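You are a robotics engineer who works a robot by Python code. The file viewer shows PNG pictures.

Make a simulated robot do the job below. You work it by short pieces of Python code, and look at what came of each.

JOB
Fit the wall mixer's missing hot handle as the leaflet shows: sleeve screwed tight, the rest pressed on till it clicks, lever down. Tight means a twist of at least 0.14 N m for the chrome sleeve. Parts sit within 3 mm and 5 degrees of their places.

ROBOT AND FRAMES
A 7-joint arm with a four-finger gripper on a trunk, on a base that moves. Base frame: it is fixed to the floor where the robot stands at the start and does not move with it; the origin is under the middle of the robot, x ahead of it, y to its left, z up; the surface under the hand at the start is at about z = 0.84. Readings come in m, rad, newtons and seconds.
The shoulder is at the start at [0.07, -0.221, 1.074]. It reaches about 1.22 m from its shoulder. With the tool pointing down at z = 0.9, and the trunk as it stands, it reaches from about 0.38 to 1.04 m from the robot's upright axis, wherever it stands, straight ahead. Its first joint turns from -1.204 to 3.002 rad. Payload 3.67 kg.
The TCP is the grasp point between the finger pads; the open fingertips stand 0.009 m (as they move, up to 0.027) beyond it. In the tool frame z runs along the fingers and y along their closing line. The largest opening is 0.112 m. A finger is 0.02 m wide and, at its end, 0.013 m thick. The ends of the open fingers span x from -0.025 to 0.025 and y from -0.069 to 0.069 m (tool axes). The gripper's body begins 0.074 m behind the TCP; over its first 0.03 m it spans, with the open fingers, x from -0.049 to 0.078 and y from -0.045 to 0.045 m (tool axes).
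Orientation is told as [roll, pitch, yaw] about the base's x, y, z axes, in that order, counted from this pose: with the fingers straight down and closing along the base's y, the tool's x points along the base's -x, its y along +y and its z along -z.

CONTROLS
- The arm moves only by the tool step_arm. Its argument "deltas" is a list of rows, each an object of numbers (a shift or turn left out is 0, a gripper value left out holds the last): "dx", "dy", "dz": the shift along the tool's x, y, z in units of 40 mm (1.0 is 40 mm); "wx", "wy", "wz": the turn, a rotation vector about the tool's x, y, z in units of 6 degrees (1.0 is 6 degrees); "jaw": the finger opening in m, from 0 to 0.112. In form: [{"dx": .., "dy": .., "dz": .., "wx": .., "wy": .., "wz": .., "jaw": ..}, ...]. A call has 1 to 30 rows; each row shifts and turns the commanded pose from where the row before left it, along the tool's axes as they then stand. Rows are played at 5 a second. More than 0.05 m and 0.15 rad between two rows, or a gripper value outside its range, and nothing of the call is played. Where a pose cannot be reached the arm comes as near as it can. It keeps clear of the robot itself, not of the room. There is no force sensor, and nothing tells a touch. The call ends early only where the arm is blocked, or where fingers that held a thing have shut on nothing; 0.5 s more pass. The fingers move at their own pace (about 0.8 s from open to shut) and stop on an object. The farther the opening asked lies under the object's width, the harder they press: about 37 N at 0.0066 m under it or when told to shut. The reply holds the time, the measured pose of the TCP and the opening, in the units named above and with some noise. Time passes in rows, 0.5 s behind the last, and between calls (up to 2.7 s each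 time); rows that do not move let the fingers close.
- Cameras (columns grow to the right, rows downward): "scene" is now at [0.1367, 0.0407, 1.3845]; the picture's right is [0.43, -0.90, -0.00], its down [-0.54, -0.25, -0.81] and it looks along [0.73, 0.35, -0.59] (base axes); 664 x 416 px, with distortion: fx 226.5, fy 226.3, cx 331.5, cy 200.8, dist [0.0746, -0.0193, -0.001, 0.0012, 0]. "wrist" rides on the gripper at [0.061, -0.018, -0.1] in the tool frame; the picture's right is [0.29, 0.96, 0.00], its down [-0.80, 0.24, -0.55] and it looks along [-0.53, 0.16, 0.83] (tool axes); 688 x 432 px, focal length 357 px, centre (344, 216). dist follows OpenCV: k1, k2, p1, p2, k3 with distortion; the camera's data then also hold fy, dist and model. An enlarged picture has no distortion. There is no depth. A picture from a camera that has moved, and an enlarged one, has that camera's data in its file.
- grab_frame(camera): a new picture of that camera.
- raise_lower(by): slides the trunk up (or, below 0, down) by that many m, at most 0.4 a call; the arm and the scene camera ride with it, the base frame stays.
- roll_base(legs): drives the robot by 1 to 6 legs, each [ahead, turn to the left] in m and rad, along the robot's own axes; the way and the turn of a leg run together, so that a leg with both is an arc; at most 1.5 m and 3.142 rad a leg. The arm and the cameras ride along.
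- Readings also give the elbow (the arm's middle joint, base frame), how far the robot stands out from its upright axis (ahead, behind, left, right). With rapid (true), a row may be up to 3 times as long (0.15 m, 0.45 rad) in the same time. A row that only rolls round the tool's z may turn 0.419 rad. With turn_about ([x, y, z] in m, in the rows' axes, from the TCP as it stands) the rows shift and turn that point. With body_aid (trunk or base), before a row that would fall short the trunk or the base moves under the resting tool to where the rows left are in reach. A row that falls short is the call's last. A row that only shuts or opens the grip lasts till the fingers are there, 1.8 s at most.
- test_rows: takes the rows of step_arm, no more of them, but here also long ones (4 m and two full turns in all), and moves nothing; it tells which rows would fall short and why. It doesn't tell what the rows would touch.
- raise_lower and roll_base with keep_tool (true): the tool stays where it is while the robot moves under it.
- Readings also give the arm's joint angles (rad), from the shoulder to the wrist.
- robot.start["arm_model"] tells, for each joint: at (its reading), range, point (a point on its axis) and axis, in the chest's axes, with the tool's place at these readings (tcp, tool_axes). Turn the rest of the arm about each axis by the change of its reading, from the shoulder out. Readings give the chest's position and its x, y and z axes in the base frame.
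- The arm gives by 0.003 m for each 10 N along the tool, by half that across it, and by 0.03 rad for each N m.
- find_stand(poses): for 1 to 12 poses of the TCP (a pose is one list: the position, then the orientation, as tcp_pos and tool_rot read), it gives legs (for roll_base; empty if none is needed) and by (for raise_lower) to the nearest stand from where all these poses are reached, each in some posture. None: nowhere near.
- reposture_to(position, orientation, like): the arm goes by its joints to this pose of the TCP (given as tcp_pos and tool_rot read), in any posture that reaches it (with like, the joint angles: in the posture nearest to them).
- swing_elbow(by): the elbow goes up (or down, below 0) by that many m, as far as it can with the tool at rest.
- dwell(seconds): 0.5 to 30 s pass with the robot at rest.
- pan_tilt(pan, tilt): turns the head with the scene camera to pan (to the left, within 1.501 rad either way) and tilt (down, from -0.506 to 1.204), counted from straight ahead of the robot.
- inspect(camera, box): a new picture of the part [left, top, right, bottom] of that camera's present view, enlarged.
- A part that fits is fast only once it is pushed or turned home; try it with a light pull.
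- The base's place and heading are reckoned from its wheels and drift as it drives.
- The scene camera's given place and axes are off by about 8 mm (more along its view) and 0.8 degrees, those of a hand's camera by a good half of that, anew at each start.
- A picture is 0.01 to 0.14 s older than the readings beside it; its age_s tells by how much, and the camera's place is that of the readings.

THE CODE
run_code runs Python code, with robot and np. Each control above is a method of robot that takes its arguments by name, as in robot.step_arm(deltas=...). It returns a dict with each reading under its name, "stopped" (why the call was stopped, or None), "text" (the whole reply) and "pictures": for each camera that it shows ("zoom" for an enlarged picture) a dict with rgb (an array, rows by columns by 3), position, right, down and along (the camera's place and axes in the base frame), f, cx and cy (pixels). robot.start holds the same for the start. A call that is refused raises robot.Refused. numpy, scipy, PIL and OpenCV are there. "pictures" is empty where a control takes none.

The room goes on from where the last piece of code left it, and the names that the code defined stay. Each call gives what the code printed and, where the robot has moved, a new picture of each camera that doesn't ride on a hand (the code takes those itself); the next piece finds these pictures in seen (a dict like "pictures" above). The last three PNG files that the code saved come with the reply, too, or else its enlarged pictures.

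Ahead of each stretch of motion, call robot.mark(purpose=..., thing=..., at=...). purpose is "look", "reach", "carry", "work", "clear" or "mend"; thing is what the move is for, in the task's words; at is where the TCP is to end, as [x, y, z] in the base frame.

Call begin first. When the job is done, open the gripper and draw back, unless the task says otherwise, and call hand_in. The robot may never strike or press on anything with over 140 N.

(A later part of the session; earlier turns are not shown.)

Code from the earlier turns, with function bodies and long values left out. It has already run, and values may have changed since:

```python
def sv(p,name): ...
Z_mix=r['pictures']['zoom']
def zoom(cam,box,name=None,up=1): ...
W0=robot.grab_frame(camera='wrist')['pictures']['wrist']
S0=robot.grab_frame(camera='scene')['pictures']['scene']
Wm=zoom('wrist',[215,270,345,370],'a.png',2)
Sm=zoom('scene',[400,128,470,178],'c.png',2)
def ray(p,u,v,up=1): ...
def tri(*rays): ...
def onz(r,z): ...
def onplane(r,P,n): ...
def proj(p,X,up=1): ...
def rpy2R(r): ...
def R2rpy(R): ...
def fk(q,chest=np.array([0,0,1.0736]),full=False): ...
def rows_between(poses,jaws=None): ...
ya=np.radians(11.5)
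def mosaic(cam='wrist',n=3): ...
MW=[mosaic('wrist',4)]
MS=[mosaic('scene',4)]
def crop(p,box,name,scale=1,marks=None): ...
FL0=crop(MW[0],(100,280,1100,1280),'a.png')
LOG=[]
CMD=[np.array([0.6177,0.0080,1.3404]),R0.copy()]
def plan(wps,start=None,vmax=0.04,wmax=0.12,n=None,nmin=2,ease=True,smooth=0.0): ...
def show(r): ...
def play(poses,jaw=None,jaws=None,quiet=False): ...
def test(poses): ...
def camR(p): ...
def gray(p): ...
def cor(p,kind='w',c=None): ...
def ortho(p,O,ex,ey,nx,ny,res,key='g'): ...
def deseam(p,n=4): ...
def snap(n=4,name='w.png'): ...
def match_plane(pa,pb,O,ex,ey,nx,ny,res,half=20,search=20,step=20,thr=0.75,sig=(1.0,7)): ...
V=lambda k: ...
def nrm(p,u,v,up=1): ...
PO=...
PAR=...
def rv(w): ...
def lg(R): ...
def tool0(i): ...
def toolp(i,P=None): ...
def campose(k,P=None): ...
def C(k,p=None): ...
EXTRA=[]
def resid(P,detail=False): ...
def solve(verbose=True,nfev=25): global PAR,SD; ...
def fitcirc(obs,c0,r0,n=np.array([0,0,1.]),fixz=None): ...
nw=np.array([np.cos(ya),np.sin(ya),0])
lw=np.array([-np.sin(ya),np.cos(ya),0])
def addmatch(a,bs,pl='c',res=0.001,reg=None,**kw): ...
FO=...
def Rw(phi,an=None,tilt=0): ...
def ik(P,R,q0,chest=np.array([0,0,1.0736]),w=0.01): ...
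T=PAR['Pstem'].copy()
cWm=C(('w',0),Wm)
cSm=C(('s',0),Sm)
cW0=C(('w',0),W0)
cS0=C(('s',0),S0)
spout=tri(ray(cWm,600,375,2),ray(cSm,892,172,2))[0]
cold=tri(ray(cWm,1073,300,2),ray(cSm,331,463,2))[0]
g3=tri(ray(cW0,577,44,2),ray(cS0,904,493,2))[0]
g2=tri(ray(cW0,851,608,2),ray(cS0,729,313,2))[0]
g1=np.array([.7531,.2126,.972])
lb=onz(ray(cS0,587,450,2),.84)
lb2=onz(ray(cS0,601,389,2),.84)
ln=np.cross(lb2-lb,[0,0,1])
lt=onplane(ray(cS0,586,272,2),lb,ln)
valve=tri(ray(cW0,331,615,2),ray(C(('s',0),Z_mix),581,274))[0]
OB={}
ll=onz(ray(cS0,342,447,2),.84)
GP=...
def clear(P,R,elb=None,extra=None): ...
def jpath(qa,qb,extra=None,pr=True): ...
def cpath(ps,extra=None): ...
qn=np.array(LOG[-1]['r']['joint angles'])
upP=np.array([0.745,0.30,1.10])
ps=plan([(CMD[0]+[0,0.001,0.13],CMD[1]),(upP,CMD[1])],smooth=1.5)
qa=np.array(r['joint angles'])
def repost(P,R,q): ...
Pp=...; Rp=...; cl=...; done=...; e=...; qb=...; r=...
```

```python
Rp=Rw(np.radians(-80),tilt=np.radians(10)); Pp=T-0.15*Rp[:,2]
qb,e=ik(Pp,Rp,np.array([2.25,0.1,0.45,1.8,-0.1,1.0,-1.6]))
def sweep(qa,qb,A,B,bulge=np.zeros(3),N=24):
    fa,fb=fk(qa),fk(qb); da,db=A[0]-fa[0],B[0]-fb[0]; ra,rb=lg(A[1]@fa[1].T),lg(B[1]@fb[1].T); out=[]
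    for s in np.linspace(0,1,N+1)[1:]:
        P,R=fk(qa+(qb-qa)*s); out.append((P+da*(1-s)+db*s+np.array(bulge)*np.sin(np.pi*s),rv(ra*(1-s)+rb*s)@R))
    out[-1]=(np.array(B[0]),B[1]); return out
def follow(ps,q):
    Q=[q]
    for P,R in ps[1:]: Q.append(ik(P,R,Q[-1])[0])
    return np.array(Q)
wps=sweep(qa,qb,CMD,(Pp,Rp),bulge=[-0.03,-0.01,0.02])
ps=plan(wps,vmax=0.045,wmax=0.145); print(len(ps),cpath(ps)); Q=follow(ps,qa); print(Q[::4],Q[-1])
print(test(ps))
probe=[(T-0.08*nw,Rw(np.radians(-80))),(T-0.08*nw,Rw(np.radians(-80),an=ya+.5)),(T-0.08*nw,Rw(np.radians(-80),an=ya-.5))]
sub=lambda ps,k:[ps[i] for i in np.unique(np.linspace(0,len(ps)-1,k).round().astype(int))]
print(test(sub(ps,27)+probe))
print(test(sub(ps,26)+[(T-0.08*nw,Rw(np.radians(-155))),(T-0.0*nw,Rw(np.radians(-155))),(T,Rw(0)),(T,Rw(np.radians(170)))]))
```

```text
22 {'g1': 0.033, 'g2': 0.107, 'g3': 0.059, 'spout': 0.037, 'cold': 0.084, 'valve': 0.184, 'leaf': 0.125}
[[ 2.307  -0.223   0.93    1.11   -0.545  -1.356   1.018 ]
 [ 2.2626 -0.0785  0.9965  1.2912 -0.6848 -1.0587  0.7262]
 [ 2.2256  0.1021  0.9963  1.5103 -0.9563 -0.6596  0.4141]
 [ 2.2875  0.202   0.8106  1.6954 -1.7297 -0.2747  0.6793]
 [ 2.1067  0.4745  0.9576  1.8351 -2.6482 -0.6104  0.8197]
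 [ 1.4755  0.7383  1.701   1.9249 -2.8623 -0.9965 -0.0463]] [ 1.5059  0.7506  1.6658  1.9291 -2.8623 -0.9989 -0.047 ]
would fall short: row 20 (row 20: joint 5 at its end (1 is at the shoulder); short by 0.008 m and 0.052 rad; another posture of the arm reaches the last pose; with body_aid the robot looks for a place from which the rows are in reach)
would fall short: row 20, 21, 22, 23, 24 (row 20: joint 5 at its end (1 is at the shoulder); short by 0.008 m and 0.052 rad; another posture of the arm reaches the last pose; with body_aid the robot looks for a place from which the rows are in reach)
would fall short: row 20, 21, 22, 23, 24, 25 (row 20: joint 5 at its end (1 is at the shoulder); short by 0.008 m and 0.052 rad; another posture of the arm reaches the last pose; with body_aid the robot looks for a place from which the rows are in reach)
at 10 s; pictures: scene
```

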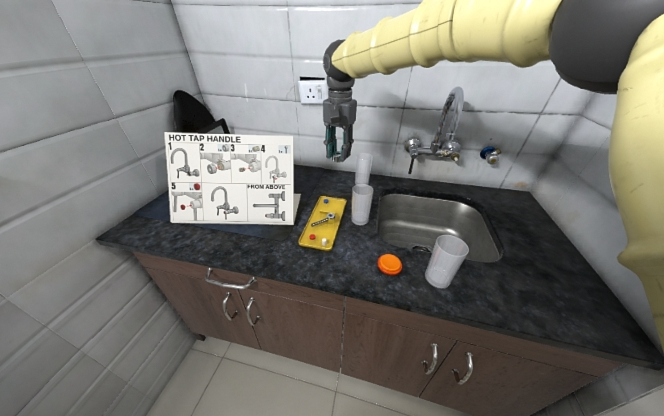

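```python
def sweep(qa,qb,A,B,bulge=np.zeros(3),yb=0,N=24):
    fa,fb=fk(qa),fk(qb); da,db=A[0]-fa[0],B[0]-fb[0]; ra,rb=lg(A[1]@fa[1].T),lg(B[1]@fb[1].T); out=[]
    for s in np.linspace(0,1,N+1)[1:]:
        P,R=fk(qa+(qb-qa)*s); out.append((P+da*(1-s)+db*s+np.array(bulge)*np.sin(np.pi*s),rv([0,0,yb*np.sin(np.pi*s)])@rv(ra*(1-s)+rb*s)@R))
    out[-1]=(np.array(B[0]),B[1]); return out
for yb in np.arange(0,0.75,0.05):
    ps=plan(sweep(qa,qb,CMD,(Pp,Rp),bulge=[-0.03,-0.01,0.025],yb=yb),vmax=0.045,wmax=0.145); Q=follow(ps,qa)
    print(round(yb,2),len(ps),Q[-1],np.abs(Q[:,4]).max().round(2),'|',test(ps)[:60],'|',test(sub(ps,27)+probe)[:80])
```

```text
0.0 22 [ 1.5059  0.7506  1.6658  1.9291 -2.8623 -0.9989 -0.047 ] 2.86 | would fall short: row 20, 21 (row 20: joint 5 at its end (1  | would fall short: row 20, 21, 22, 23, 24 (row 20: joint 5 at its end (1 is at th
0.05 22 [ 2.4848 -0.4014 -0.1022  1.9362 -0.1204  0.8863 -0.9504] 1.4 | would fall short: row 20 (row 20: joint 5 at its end (1 is a | would fall short: row 20, 21, 22, 23, 24 (row 20: joint 5 at its end (1 is at th
0.1 22 [ 1.5057  0.7506  1.666   1.9291 -2.8623 -0.999  -0.0472] 2.86 | would fall short: row 20 (row 20: joint 5 at its end (1 is a | would fall short: row 20, 21, 22, 23, 24 (row 20: joint 5 at its end (1 is at th
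0.15 23 [ 1.5056  0.7506  1.6662  1.9291 -2.8623 -0.999  -0.0473] 2.86 | every row is in reach | every row is in reach
0.2 23 [ 1.5055  0.7506  1.6663  1.9291 -2.8623 -0.999  -0.0474] 2.86 | every row is in reach | every row is in reach
0.25 24 [ 1.5055  0.7505  1.6663  1.9291 -2.8623 -0.999  -0.0474] 2.86 | every row is in reach | every row is in reach
0.3 24 [ 1.5054  0.7505  1.6664  1.9291 -2.8623 -0.999  -0.0475] 2.86 | every row is in reach | every row is in reach
0.35 24 [ 1.5053  0.7505  1.6665  1.9291 -2.8623 -0.999  -0.0476] 2.86 | every row is in reach | every row is in reach
0.4 25 [ 1.5053  0.7505  1.6666  1.9291 -2.8623 -0.999  -0.0476] 2.86 | every row is in reach | every row is in reach
0.45 25 [ 1.5052  0.7505  1.6667  1.9291 -2.8623 -0.9991 -0.0477] 2.86 | every row is in reach | every row is in reach
0.5 26 [ 1.5051  0.7505  1.6668  1.9291 -2.8623 -0.9991 -0.0477] 2.86 | every row is in reach | every row is in reach
0.55 26 [ 1.5051  0.7505  1.6668  1.9291 -2.8623 -0.9991 -0.0478] 2.86 | every row is in reach | every row is in reach
0.6 27 [ 1.505   0.7505  1.6669  1.9291 -2.8623 -0.9991 -0.0478] 2.86 | every row is in reach | every row is in reach
0.65 27 [ 1.505   0.7505  1.6669  1.9291 -2.8623 -0.9991 -0.0478] 2.86 | every row is in reach | every row is in reach
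0.7 28 [ 1.5049  0.7505  1.667   1.9291 -2.8623 -0.9991 -0.0479] 2.86 | every row is in reach | every row is in reach
at 10 s; pictures: scene
```

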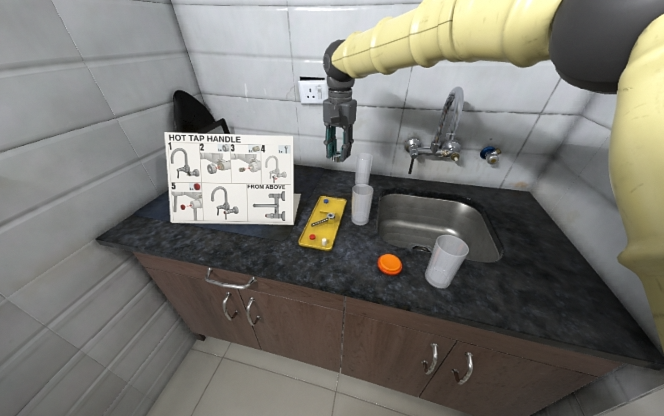

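```python
ps=plan(sweep(qa,qb,CMD,(Pp,Rp),bulge=[-0.035,-0.01,0.03],yb=0.28),vmax=0.045,wmax=0.14); cl=cpath(ps); print(len(ps),cl)
t1=test(sub(ps,26)+[(T-0.08*nw,Rw(np.radians(-150))),(T-0.0*nw,Rw(np.radians(-150))),(T,Rw(0)),(T,Rw(np.radians(170)))]); print(t1)
print(test(sub(ps,26)+[(T-0.08*nw,Rw(np.radians(a))) for a in (-160,-175,-200,-240)]))
if t1.startswith('every') and min(cl.values())>0.03:
    r=play(ps); print(r['text']); m=snap()
```

```text
24 {'g1': 0.039, 'g2': 0.117, 'g3': 0.059, 'spout': 0.034, 'cold': 0.088, 'valve': 0.184, 'leaf': 0.125}
every row is in reach
would fall short: row 26, 27 (row 26: the arm would meet the robot's body; short by 0.0 m and 0.227 rad; another posture of the arm reaches the last pose; with body_aid the robot looks for a place from which the rows are in reach)
t 15.6 stopped None tcp [ 0.9035 -0.0761  1.0284] rot [-1.395, -0.169, 1.738] jaw 0.0358 
 q [2.489, -0.213, 0.047, 1.936, -0.068, 0.867, -1.223] elbow [0.4076, -0.1107, 1.4555] chest [0.0001, 0.001, 1.0747] base [0.0016, -0.001, 0.001] 
 meas-cmd(tool,mm) [ 0.8713 -1.0327 -0.0367] mrad [ 1.8653  3.3147 -2.3087]
t: 15.6
tcp_pos: [0.9035, -0.0761, 1.0284]
tool_rot: [-1.395, -0.169, 1.738]
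grip_width: 0.0358
joint angles: [2.489, -0.213, 0.047, 1.936, -0.068, 0.867, -1.223]
elbow: [0.4076, -0.1107, 1.4555]
joints allow a turn about the tool's z of: [6.283, 0.0]
trunk travel left (down, up): [-0.522, 0.318]
robot x, y, heading: [0.0016, -0.001, 0.001]
stands out: [0.94, 0.28, 0.3, 0.301]
chest position: [0.0001, 0.001, 1.0747]
chest axes: [[1.0, 0.0001, -0.0003], [-0.0001, 1.0, 0.0001], [0.0003, -0.0001, 1.0]]
head pan, tilt: [0.443, 0.635]
view 4 [ 0.8216 -0.1557  1.0523]
at 16 s; pictures: scene, w.png
```

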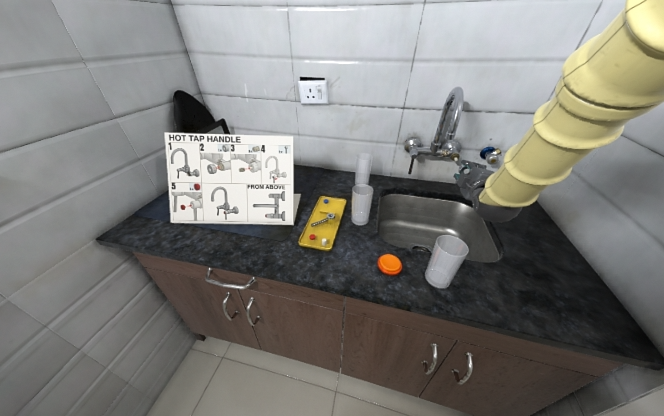

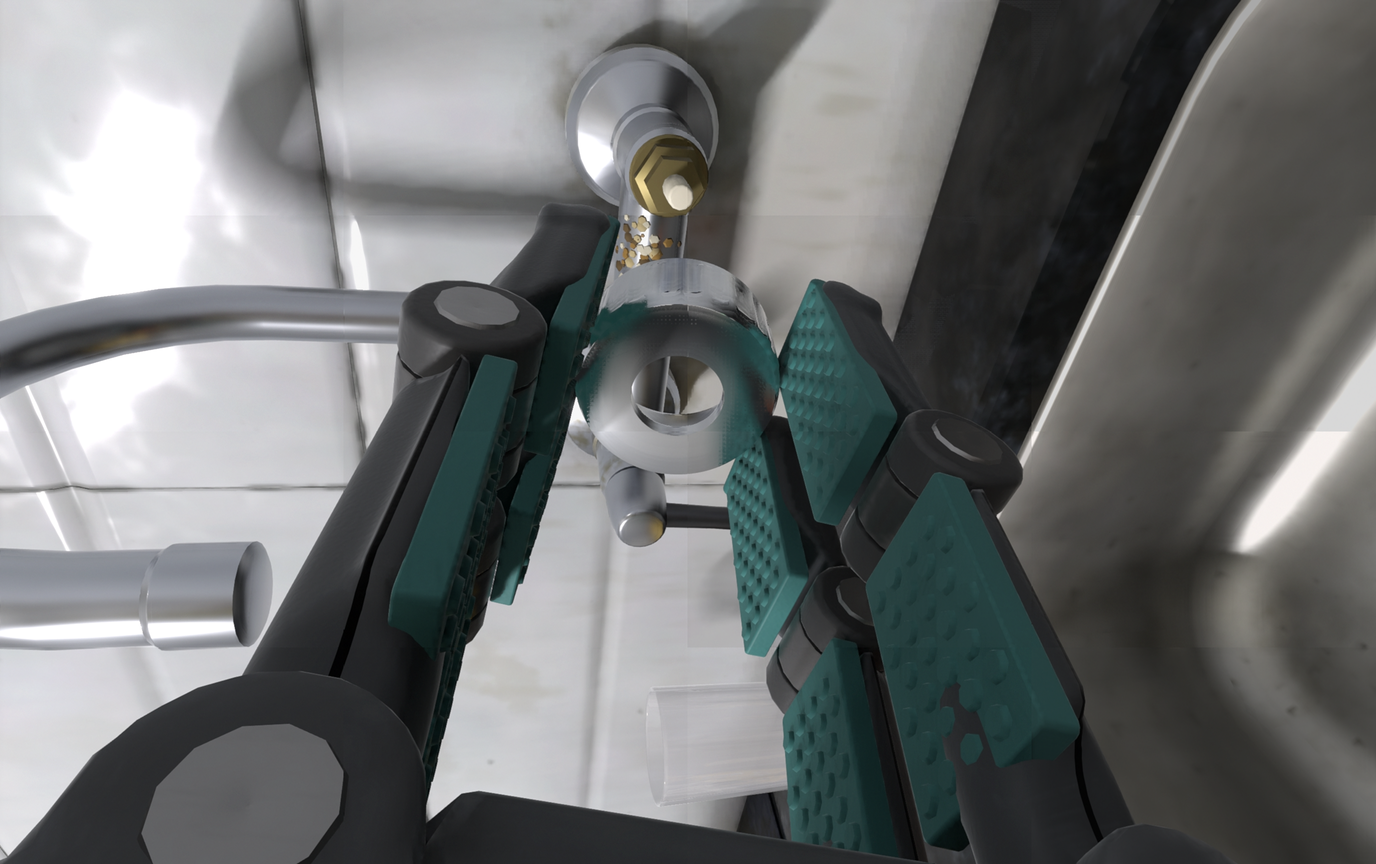

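```python
Z4=zoom('wrist',[270,15,384,135],'a.png',2)
Z4b=zoom('wrist',[305,62,369,112],'b.png',2)
S4=mosaic('scene',4); gray(S4); MS.append(S4)
S4z=zoom('scene',[400,128,480,178],'c.png',2)
print(Z4['f'],Z4b['f'])
addmatch(('w',3),[('w',0),('s',0)],search=8,step=14,half=15)
addmatch(('w',3),[('w',1),('w',2)],res=0.0005,reg=(0.65,0.15,1.1,0.5),search=10,step=25,half=25)
addmatch(('s',3),[('s',0)],search=8)
addmatch(('w',4),[('w',0),('s',0),('w',1)],search=10,step=10,half=15,thr=.6,sig=(2,8))
for d in (1.11,1.12,1.13):
    PAR['wall'][0]=d; addmatch(('w',0),[('s',0)],pl='w',search=12,step=12,half=18,thr=.7)
```

```text
1285.6 3085.3
('w', 3) ('w', 0) c 27 [-1.779  -0.6963  0.9314] [0.2368 0.3737]
('w', 3) ('s', 0) c 20 [-1.9391 -1.3245  0.9   ] [0.2223 1.3604]
('w', 3) ('w', 1) c 25 [-3.6024 -1.7042  0.9473] [0.6417 0.5231]
('w', 3) ('w', 2) c 42 [-3.5026 -1.6641  0.9655] [0.4935 1.2722]
('s', 3) ('s', 0) c 575 [-0.0618  0.0527  0.9739] [0.1353 0.1131]
('w', 4) ('w', 0) c 47 [-3.0668 -1.3186  0.9153] [0.4034 1.2321]
('w', 4) ('s', 0) c 45 [-3.1208 -1.4181  0.8937] [0.7616 0.5982]
('w', 4) ('w', 1) c few 7
('w', 0) ('s', 0) w 111 [ 3.9847 -8.2928  0.9266] [3.1621 1.6356]
('w', 0) ('s', 0) w 107 [ 2.8283 -4.4311  0.9343] [1.1874 0.8365]
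('w', 0) ('s', 0) w 112 [ 0.3796 -1.1451  0.9275] [0.4741 0.5225]
at 16 s; pictures: a.png, b.png, c.png
```

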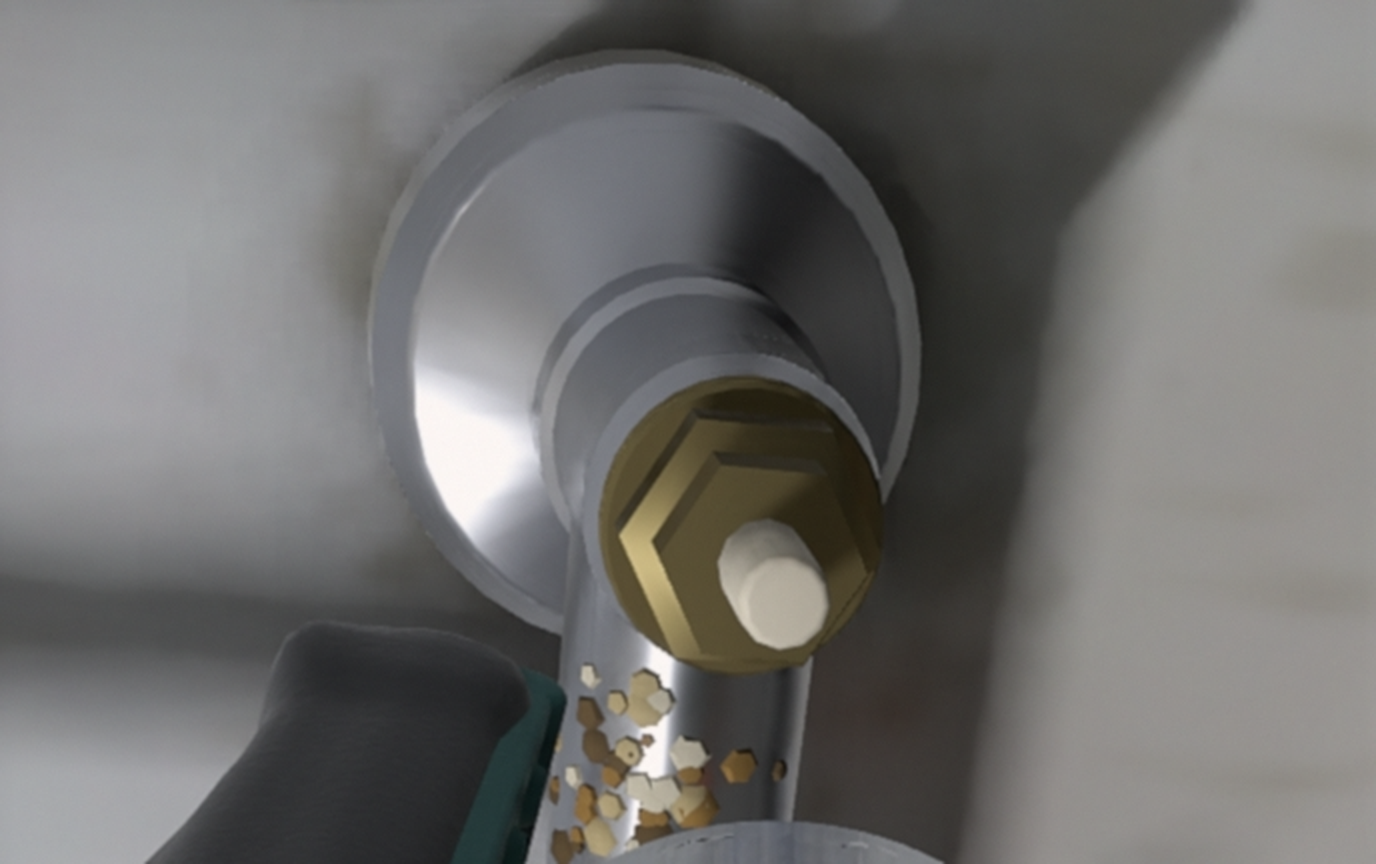

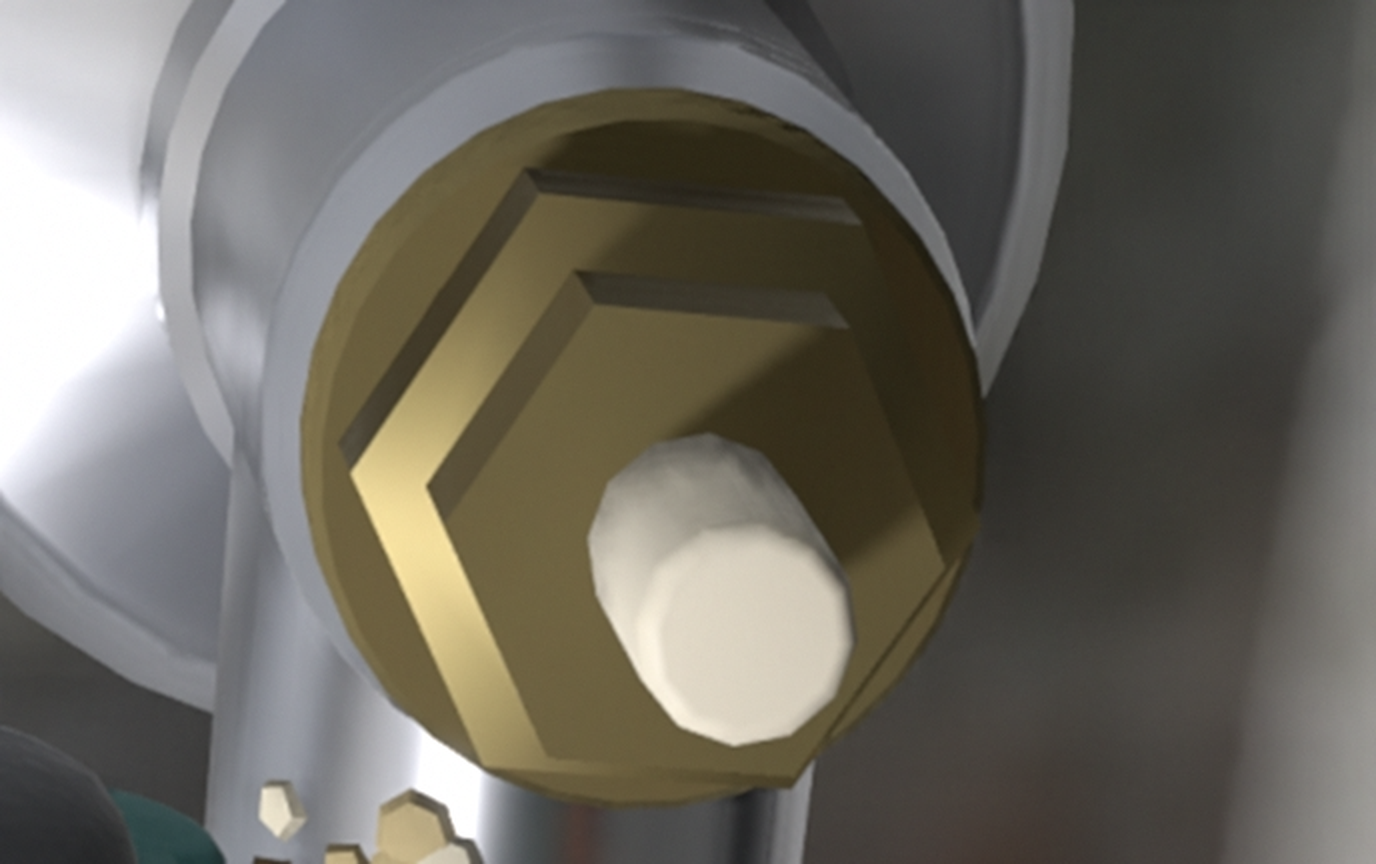

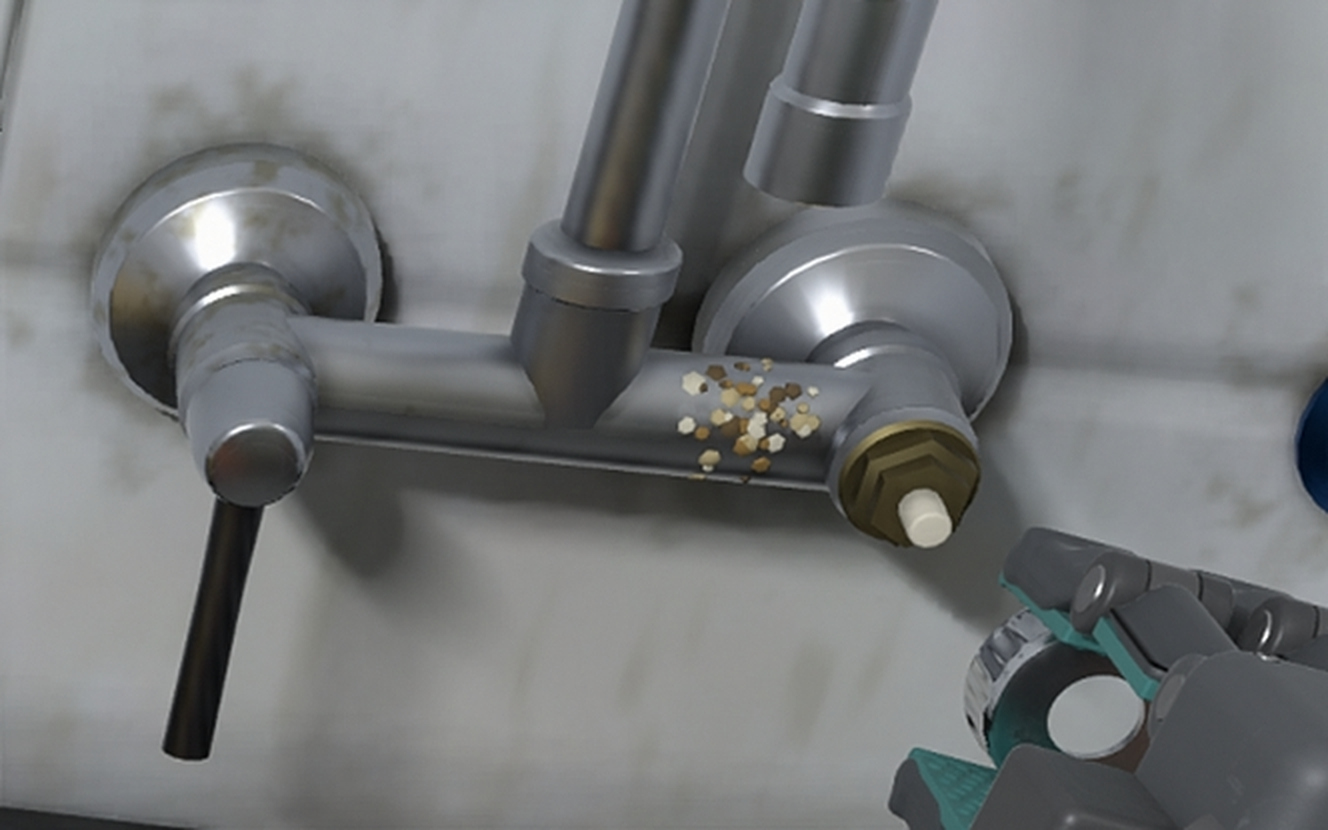

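```python
PAR['wall'][0]=1.133
addmatch(('w',0),[('s',0)],pl='w',search=6,step=12,half=18,thr=.8)
addmatch(('w',4),[('w',0),('s',0)],pl='w',search=10,step=10,half=16,thr=.7)
PO['stem']+=[(('w',4),nrm(Z4b,753,642,2)),(('s',3),nrm(S4z,931,530,2))]
def newp(nm,obs):
    PO[nm]=obs; rs=[]
    for k,uv in obs:
        o,R=campose(k); d=R@np.r_[uv,1]; rs.append((o,d/np.linalg.norm(d)))
    PAR['P'+nm]=tri(*rs)[0]; print(nm,tri(*rs))
newp('spA',[(('s',0),nrm(Sm,892,388,2)),(('w',0),nrm(Wm,442,465,2)),(('w',4),nrm(Z4,588,675,2))])
newp('spB',[(('s',0),nrm(Sm,855,440,2)),(('w',0),nrm(Wm,482,403,2)),(('w',4),nrm(Z4,688,753,2))])
newp('spC',[(('s',0),nrm(Sm,840,462,2)),(('w',0),nrm(Wm,494,383,2)),(('w',4),nrm(Z4,738,767,2))])
newp('cold',[(('s',0),nrm(Sm,331,463,2)),(('w',0),nrm(Wm,1073,300,2)),(('w',4),nrm(MW[4],641,529,.5))])
PAR['k4']=np.array([.031,-.022])
FO+=[(('w',4),4,'k4','k+',-1,nrm(MW[4],477,304.5,.5),3/1428),(('w',4),4,'k4','k+',1,nrm(MW[4],972,438.5,.5),3/1428)]
HO={'sl':[(('w',4),4,nrm(MW[4],677.5,395.3,.5)),(('s',3),4,nrm(S4z,1096,714,2))]}; PAR['Hsl']=np.array([0,0,.017])
EXTRA.append(lambda P,cp,tp,pj:np.concatenate([(pj(k,tp[vi][0]+tp[vi][1]@P['H'+nm])-uv)/.0007 for nm,ob in HO.items() for k,vi,uv in ob]))
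solve()
def rep():
    d=resid(PAR,True)
    for i in range(len(MW)):
        t,R=toolp(i); P,Rc=MW[i]['cmd']; print(i,'est-cmd',np.round((t-P)*1000,1),np.round(lg(R@Rc.T)*1000,1), np.round(d['T%d'%i],1))
rep(); d=PAR['Pcold']-PAR['Pstem']; print(np.degrees(np.arctan2(-d[0],d[1])),np.degrees(PAR['wall'][1]))
```

```text
('w', 0) ('s', 0) w 115 [-0.1929 -0.0091  0.9348] [0.2803 0.3939]
('w', 4) ('w', 0) w 47 [ 0.3758 -2.6726  0.9125] [0.2088 0.704 ]
('w', 4) ('s', 0) w 77 [ 0.1941 -2.3466  0.92  ] [0.3351 0.2744]
spA (array([ 1.087 , -0.0158,  1.014 ]), [0.0005, 0.0005, 0.0011])
spB (array([ 1.0796, -0.0112,  1.0029]), [0.0005, 0.0006, 0.0011])
spC (array([ 1.08  , -0.0097,  0.9969]), [0.0006, 0.0005, 0.0011])
cold (array([1.0167, 0.0986, 1.0015]), [0.0009, 0.001, 0.0017])
M [ 3.1  0.1  3.2  4.7  7.5 -4.3] +- [0.3 0.1 0.4 0.7 0.7 0.6]
N [-0.2  0.1  0.1  0.1 -0.5 -0.2] +- [0.3 0.3 0.3 0.7 0.6 0.6]
S [ 2.  -4.3  3.2  0.9  5.1 -1.9] +- [0.6 0.5 0.8 0.4 0.6 0.5]
zc [840.3] +- [0.4]
wall [1133.2  204.2] +- [0.4 0.8]
x_o [24.7] +- [0.1]
x_i [5.3] +- [0.1]
x_k [26.6] +- [0.3]
x_b [26.4] +- [0.6]
t0 [56.2  7.9] +- [0.2 0.4]
h0 [ 57.4 -36.2] +- [0.3 0.4]
t1 [29.2 23.5] +- [0.2 0.5]
h1 [ 31.  -19.9] +- [0.2 0.4]
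k1 [ 42.2 -24.6] +- [0.2 0.5]
k0 [ 69.  -40.4] +- [0.2 0.5]
b [ 28.  -78.4] +- [0.1 0.5]
Pstem [1048.9  -45.3 1001.6] +- [0.6 0.4 0.4]
Psleeve [760.5 310.3 864.5] +- [0.4 0.2 0.6]
Pblue [788.7 361.8 855.9] +- [0.5 0.4 1. ]
Pred [592.9 317.4 856.3] +- [0.5 0.6 1. ]
Pwhite [589.  272.7 863.6] +- [0.5 0.6 1. ]
Phub [694.4 298.8 873.6] +- [0.6 0.7 1.1]
k2 [ 37.6 -23.6] +- [0.2 0.5]
t2 [24.8 24.3] +- [0.2 0.6]
PspA [1088.   -15.3 1014. ] +- [0.7 0.4 0.4]
PspB [1080.6  -10.7 1002.8] +- [0.7 0.5 0.4]
PspC [1080.9   -9.2  996.9] +- [0.7 0.5 0.4]
Pcold [1017.3   98.9 1001.9] +- [0.6 0.5 0.5]
k4 [ 30.9 -22.8] +- [0.2 0.5]
Hsl [-0.3  0.1 16.4] +- [0.4 0.1 0.7]
{'prior': 0.53, 'T0': 0.93, 'T1': 0.79, 'T2': 0.75, 'T3': 1.31, 'T4': 0.85, 'U0': 0.14, 'U1': 0.11, 'U2': 0.06, 'U3': 0.03, 'F': 0.7, 'Pstem': 0.35, 'Psleeve': 0.55, 'Pblue': 0.56, 'Pred': 0.22, 'Pwhite': 0.02, 'Phub': 0.36, 'PspA': 0.28, 'PspB': 0.37, 'PspC': 0.31, 'Pcold': 1.14, (('w', 0), ('w', 1), 'c'): 0.7, (('w', 0), ('s', 0), 'c'): 0.17, (('w', 1), ('s', 0), 'c'): 0.3, (('w', 2), ('w', 0), 'c'): 0.54, (('w', 2), ('s', 0), 'c'): 0.81, (('w', 2), ('w', 1), 'c'): 0.5, (('w', 3), ('w', 0), 'c'): 0.75, (('w', 3), ('s', 0), 'c'): 0.86, (('w', 3), ('w', 1), 'c'): 0.62, (('w', 3), ('w', 2), 'c'): 1.11, (('s', 3), ('s', 0), 'c'): 0.05, (('w', 4), ('w', 0), 'c'): 1.89, (('w', 4), ('s', 0), 'c'): 1.45, (('w', 0), ('s', 0), 'w'): 0.3, (('w', 4), ('w', 0), 'w'): 1.5, (('w', 4), ('s', 0), 'w'): 0.37, 'E0': 0.13, 'E1': 0.09}
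0 est-cmd [ 0.3 -0.6  0.6] [0.3 0.2 1.5] [ 1.1  0.4  1.7 -1.1  1.  -1.2 -0.4 -0.4  0.1 -0.3  0.2  1.4]
1 est-cmd [0.7 0.5 1. ] [-3.6 -2.6  1. ] [ 0.4 -0.5 -0.6  0.9 -0.7  0.3  0.4  0.8  1.5  0.5  0.4 -1.3]
2 est-cmd [1.  0.3 0.8] [0.4 5.2 2.7] [ 0.7 -0.3  1.  -0.1  0.2  0.3 -1.2 -0.6 -1.3  0.2  1.3  0.3]
3 est-cmd [ 0.5 -0.3  1.2] [-0.7  1.3  1.9] [-0.4 -0.2 -2.3  3.1 -1.4  0.2 -1.1 -0.2 -0.6 -0.7 -1.1 -0.4]
4 est-cmd [ 0.3 -0.5  0.7] [-3.8 -0.2 -4.1] [-0.1  1.1 -0.4 -1.4  1.2 -0.6 -1.4 -0.4  0.9  0.2 -0.7  0.1]
12.368103845253158 11.698485612071702
at 16 s; pictures: none, as the robot has not moved
```

```python
ya=float(PAR['wall'][1]); nw=np.array([np.cos(ya),np.sin(ya),0]); lw=np.array([-np.sin(ya),np.cos(ya),0]); uz=np.array([0,0,1.]); T=PAR['Pstem'].copy()
for phi in (-80,-100,-120,-135,-150,-165):
    ps=plan([(T-0.05*nw,Rw(np.radians(phi)))],vmax=.02,wmax=.13)
    print(phi,len(ps),min(cpath(ps).values()),test(ps+[(T-0.005*nw,Rw(np.radians(phi)))])[:110])
cZ=C(('w',4),Z4b)
def axial(p,u,v,up):
    o,d=ray(p,u,v,up); X=tri((o,d),(T,nw)); return round(float((X[0]-T)@nw),4),X[1]
print('hex1 top',axial(cZ,694.5,543.5,2),'hex2 top',axial(cZ,(859+483)/2,(224+768)/2,2),'ring top',axial(cZ,655,463,2),'ring base',axial(cZ,638,430,2))
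```

```text
-80 9 0.058 every row is in reach
-100 9 0.057 every row is in reach
-120 9 0.057 every row is in reach
-135 11 0.057 every row is in reach
-150 13 0.056 every row is in reach
-165 15 0.056 every row is in reach
hex1 top (0.014, [0.0, 0.0]) hex2 top (0.0209, [0.0001, 0.0001]) ring top (0.026, [0.0002, 0.0002]) ring base (0.0312, [0.0002, 0.0002])
at 16 s; pictures: scene
```

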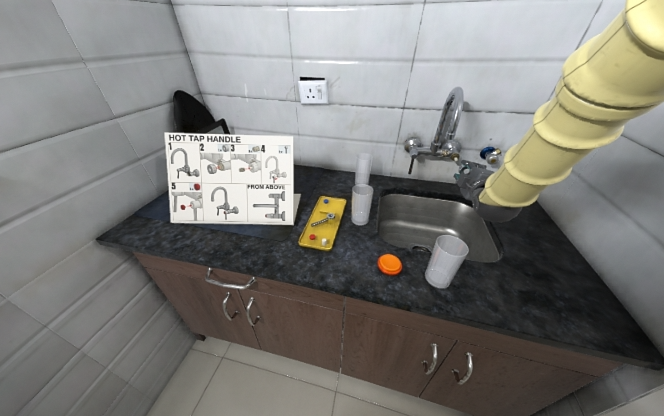

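```python
PHI=np.radians(-150)
ps=plan([(T-0.08*nw+0.003*uz,Rw(np.radians(-132),tilt=.02)),(T-0.048*nw,Rw(PHI))],vmax=.02,wmax=.13,smooth=1)
r=play(ps); print(r['text']); m=snap()
def snaps(box=[400,118,496,178],name='c.png'):
    s=mosaic('scene',4); gray(s); MS.append(s); k=('s',len(MS)-1); print('scene view',k)
    addmatch(k,[('s',0)],search=8,step=50); addmatch(k,[('s',0)],pl='w',search=8,step=30)
    return zoom('scene',box,name,2)
S5z=snaps()
addmatch(('w',5),[('w',0),('s',0),('w',4)],search=10,step=10,half=15,thr=.7,sig=(2,8))
addmatch(('w',5),[('w',0),('s',0),('w',4)],pl='w',search=8,step=10,half=16,thr=.7)
```

```text
t 18.4 stopped None tcp [ 1.0019 -0.0554  1.0016] rot [-1.567, 1.042, 1.782] jaw 0.0358 
 q [2.276, -0.215, 0.023, 1.662, -0.033, 0.972, -2.477] elbow [0.4794, -0.11, 1.377] chest [0.0013, -0.0, 1.0745] base [0.0016, -0.001, 0.001] 
 meas-cmd(tool,mm) [ 0.1697  0.2741 -0.0368] mrad [ 2.2797 -3.539   5.1908]
t: 18.4
tcp_pos: [1.0019, -0.0554, 1.0016]
tool_rot: [-1.567, 1.042, 1.782]
grip_width: 0.0358
joint angles: [2.276, -0.215, 0.023, 1.662, -0.033, 0.972, -2.477]
elbow: [0.4794, -0.11, 1.377]
joints allow a turn about the tool's z of: [6.283, -0.175]
trunk travel left (down, up): [-0.522, 0.318]
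robot x, y, heading: [0.0016, -0.001, 0.001]
stands out: [1.037, 0.28, 0.3, 0.302]
chest position: [0.0013, -0.0, 1.0745]
chest axes: [[1.0, -0.0001, -0.0002], [0.0001, 1.0, 0.0003], [0.0002, -0.0003, 1.0]]
head pan, tilt: [0.443, 0.635]
view 5 [ 0.9086 -0.0897  1.0638]
scene view ('s', 4)
('s', 4) ('s', 0) c 96 [0.2891 0.1644 0.9697] [0.1113 0.1447]
('s', 4) ('s', 0) w 74 [0.135  0.1918 0.9417] [0.1781 0.237 ]
('w', 5) ('w', 0) c 58 [ 0.7804 -0.3539  0.9004] [0.3585 0.4085]
('w', 5) ('s', 0) c 35 [ 1.2669 -0.22    0.8587] [0.348  0.7764]
('w', 5) ('w', 4) c 25 [ 0.9112 -0.1243  0.8843] [0.5418 0.541 ]
('w', 5) ('w', 0) w 11 [-0.0882  0.2304  0.8608] [0.572  1.5318]
('w', 5) ('s', 0) w 13 [-0.1199  0.4206  0.8665] [0.6658 0.5401]
('w', 5) ('w', 4) w few 6
at 18 s; pictures: scene, w.png, c.png
```

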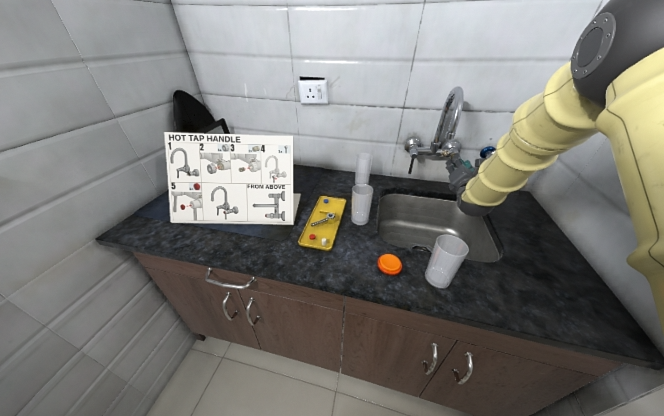

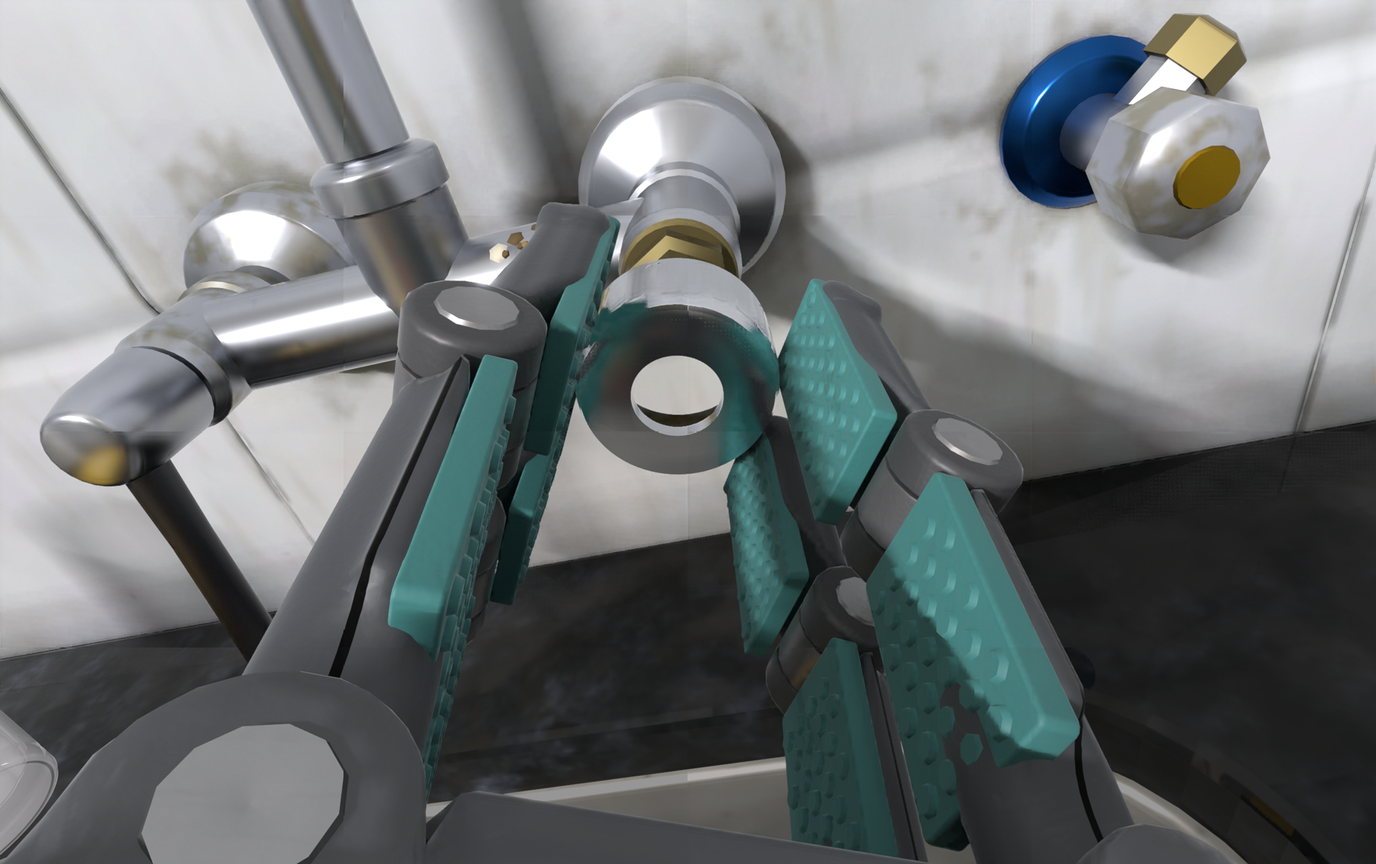

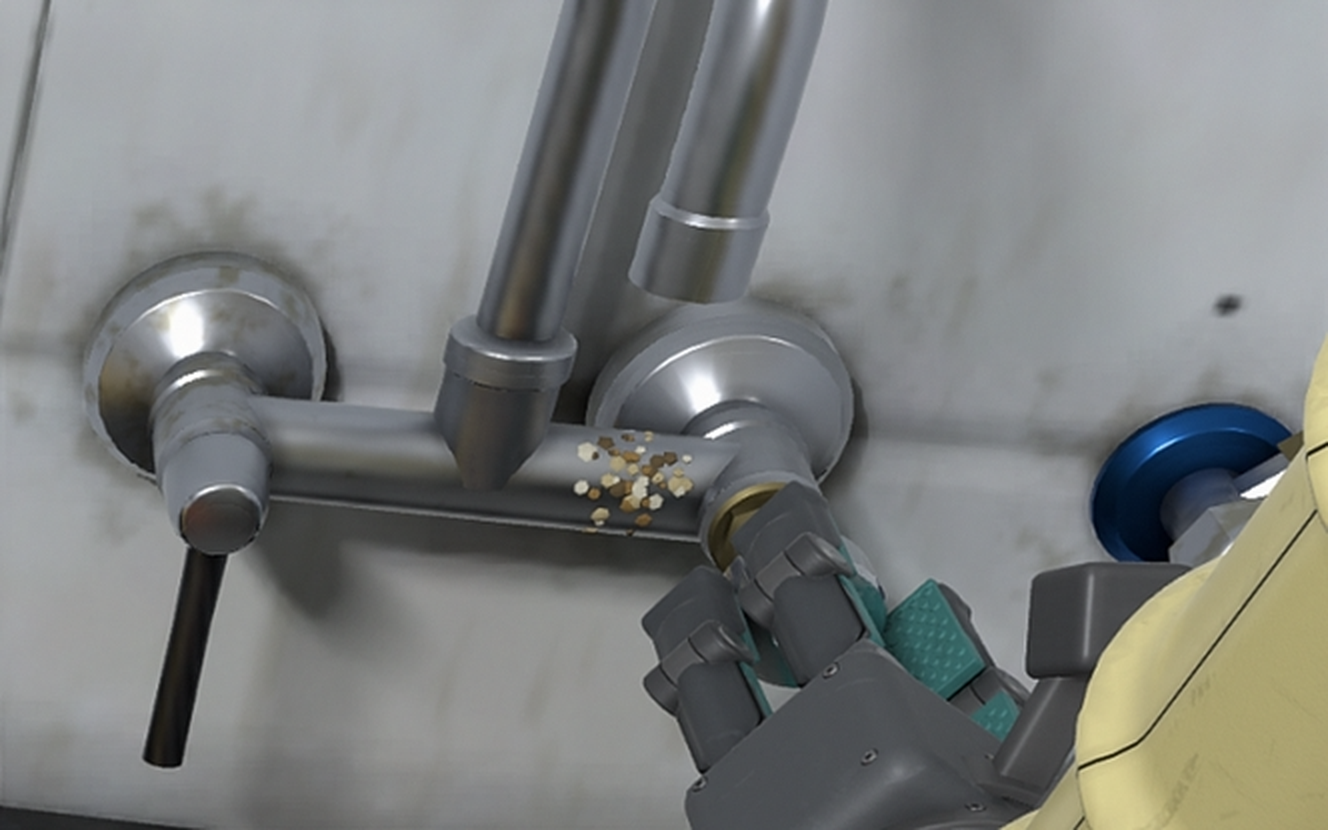

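```python
newp('valve',[(('s',0),nrm(Z_mix,580.7,274.3)),(('w',0),nrm(FL0,563,951)),(('w',5),nrm(MW[5],1207,177.5,.5))])
newp('spD',[(('s',0),nrm(Sm,772,380,2)),(('w',5),nrm(MW[5],498.5,253,.5))])
newp('hexA',[(('w',4),nrm(Z4b,351,472,2)),(('w',5),nrm(MW[5],672,250.5,.5))])
solve(False); rep(); print(PAR['M'],PAR['Pstem'],PAR['wall'],PAR['Hsl'],PAR['zc'])
def upd():
    global ya,nw,lw,T
    ya=float(PAR['wall'][1]); nw=np.array([np.cos(ya),np.sin(ya),0]); lw=np.array([-np.sin(ya),np.cos(ya),0]); T=PAR['Pstem'].copy()
upd()
wl=lambda X:np.round(np.array([(X-T)@nw,(X-T)@lw,(X-T)[2]])*1000,2)
t,R=toolp(5); print('tcp',wl(t),'sleeve top',wl(t+R@PAR['Hsl']),'axis',R[:,2]@lw,R[2,2],'hexA',wl(PAR['PhexA']))
def circ(c,n,r,k=60):
    a=np.cross(n,[0.3,0.2,1]);a/=np.linalg.norm(a);b=np.cross(n,a);t=np.linspace(0,2*np.pi,k,endpoint=False)[:,None]
    return c+r*(np.cos(t)*a+np.sin(t)*b)
c5=C(('w',5)); h=t+R@PAR['Hsl']
crop(MW[5],(1100,400,1620,1000),'a.png',2,[proj(c5,circ(T+.026*nw,nw,.015)),proj(c5,circ(T+.0312*nw,nw,.015)),proj(c5,circ(h,R[:,2],.0084)),proj(c5,circ(h,R[:,2],.0178)),proj(c5,circ(h+.021*R[:,2],R[:,2],.0188))]);
```

```text
valve (array([ 1.1196, -0.1699,  0.99  ]), [0.0003, 0.0003, 0.0001])
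spD (array([1.0827, 0.0108, 1.0128]), [0.0003, 0.0003])
hexA (array([ 1.0539, -0.0474,  1.0166]), [0.0012, 0.0012])
0 est-cmd [ 0.2 -0.7  0.6] [0.2 0.1 1.1] [ 1.1  0.2  1.6 -1.   0.9 -0.9 -0.4 -0.5 -0.1 -0.1  0.5  1.4]
1 est-cmd [0.7 0.5 1. ] [-3.7 -2.8  0.6] [ 0.5 -0.5 -0.5  1.  -0.8  0.6  0.5  0.8  1.4  0.8  0.6 -1.3]
2 est-cmd [1.  0.3 0.8] [0.2 5.  2.3] [ 0.8 -0.2  0.9  0.1  0.   0.6 -1.2 -0.5 -1.4  0.5  1.4  0.3]
3 est-cmd [ 0.6 -0.3  1.2] [-0.9  1.1  1.5] [-0.3 -0.1 -2.4  3.3 -1.6  0.5 -1.1 -0.1 -0.8 -0.5 -0.9 -0.5]
4 est-cmd [ 0.2 -0.7  0.6] [-3.3 -0.1 -4. ] [-0.4  0.8 -0.6 -1.3  1.  -0.2 -1.4 -0.6  0.8  0.4 -0.5  0.3]
5 est-cmd [ 0.2 -0.1  0.3] [2.  2.2 2.5] [ 0.6  0.6  0.7 -0.8  0.6 -2.3 -1.3 -0.4 -0.4 -1.1 -1.  -0. ]
[ 0.0031  0.      0.0032  0.0049  0.0078 -0.0042] [ 1.0488 -0.0455  1.0015] [1.1332 0.2045] [-0.0003  0.0001  0.0165] [0.8402]
tcp [-47.72   0.01   0.42] sleeve top [-31.23   0.12   0.09] axis 0.00224237841924944 -0.0017745329994308986 hexA [ 3.12 -2.13 15.46]
at 18 s; pictures: a.png
```

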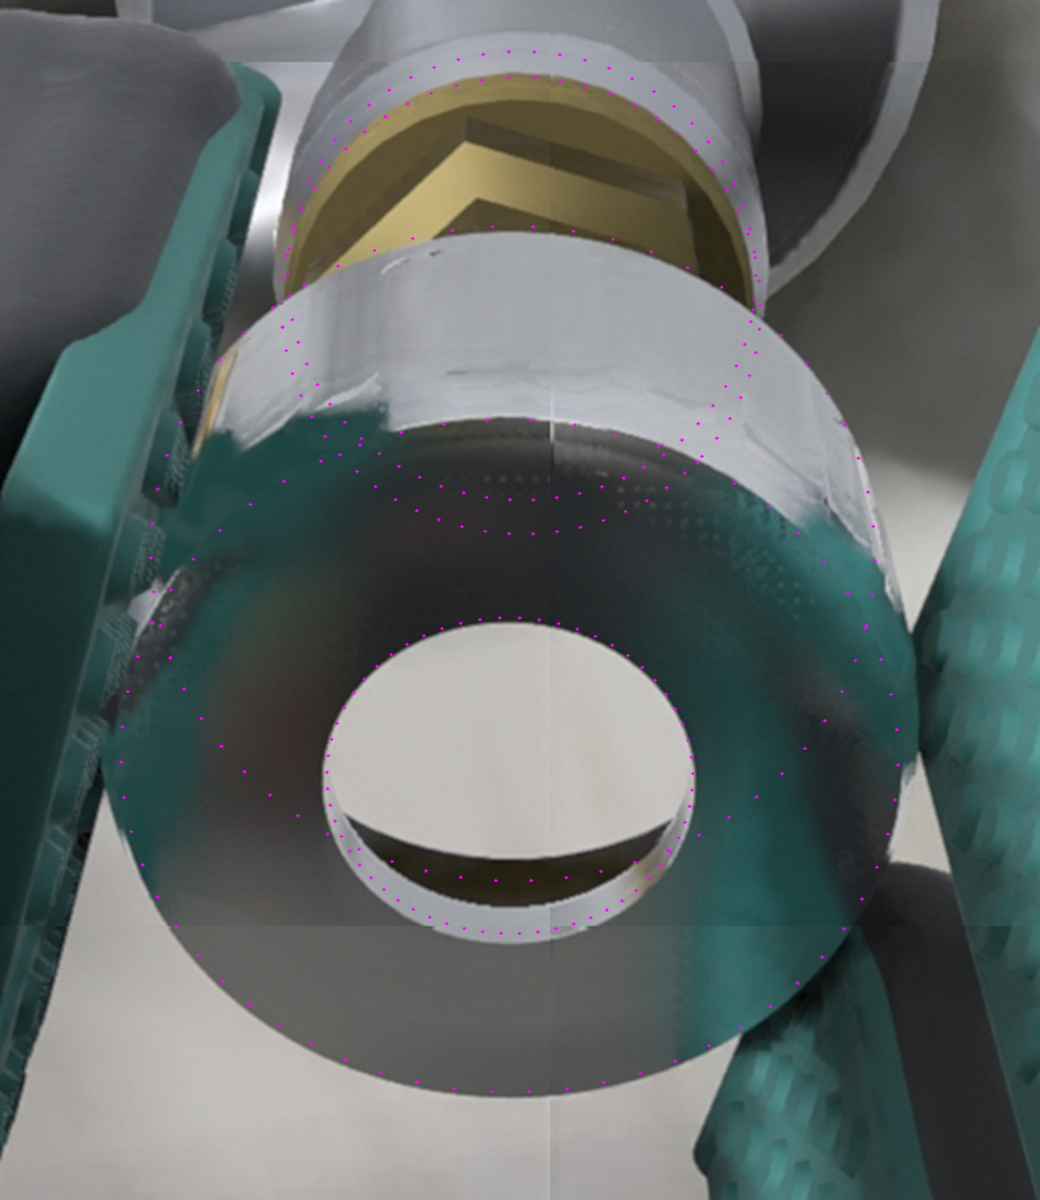

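```python
m5=lambda u,v:nrm(MW[5],1100+u/2,400+v/2)
newp('hexA',[(('w',4),nrm(Z4b,351,472,2)),(('w',5),m5(465,141))])
newp('hexA0',[(('w',4),nrm(Z4b,339,443,2)),(('w',5),m5(467,117))])
newp('hexB',[(('w',4),nrm(Z4b,540,194,2)),(('w',5),m5(684,206))])
newp('hexC',[(('w',4),nrm(Z4b,428,488,2)),(('w',5),m5(478,198))])
solve(False); upd()
t,R=toolp(5); print('tcp',wl(t),'sleeve top',wl(t+R@PAR['Hsl']))
for k in ('hexA','hexA0','hexB','hexC'): print(k,wl(PAR['P'+k]),resid(PAR,True)['P'+k])
c4=C(('w',4),Z4b); c0=C(('w',0),Wm); c5=C(('w',5))
cs=[(0,.0038),(.0135,.0045),(.0235,.0148),(.028,.0148)]
crop(c4,(100,0,600,432),'a.png',2,[proj(c4,circ(T+a*nw,nw,r_)) for a,r_ in cs]);
crop(c0,(100,100,250,240),'b.png',6,[proj(c0,circ(T+a*nw,nw,r_)) for a,r_ in cs]);
crop(c5,(1200,400,1520,600),'c.png',3,[proj(c5,circ(T+a*nw,nw,r_)) for a,r_ in cs]);
```

```text
hexA (array([ 1.069 , -0.0413,  1.0149]), [0.0002, 0.0002])
hexA0 (array([ 1.0735, -0.0403,  1.0149]), [0.0002, 0.0002])
hexB (array([ 1.0715, -0.0527,  1.0081]), [0.0001, 0.0001])
hexC (array([ 1.0674, -0.0416,  1.0119]), [0.0001, 0.0001])
tcp [-47.71  -0.03   0.47] sleeve top [-31.25   0.07   0.15]
hexA [20.61  0.08 13.4 ] [ 0.6715  0.9552  0.4292 -0.6068]
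hexA0 [25.19  0.08 13.36] [ 0.7227  1.0007  0.4481 -0.6496]
hexB [ 20.81 -11.61   6.59] [ 0.5727  0.7241  0.3419 -0.5159]
hexC [19.05  0.02 10.4 ] [ 0.4132  0.6028  0.2875 -0.3862]
at 18 s; pictures: a.png, b.png, c.png
```

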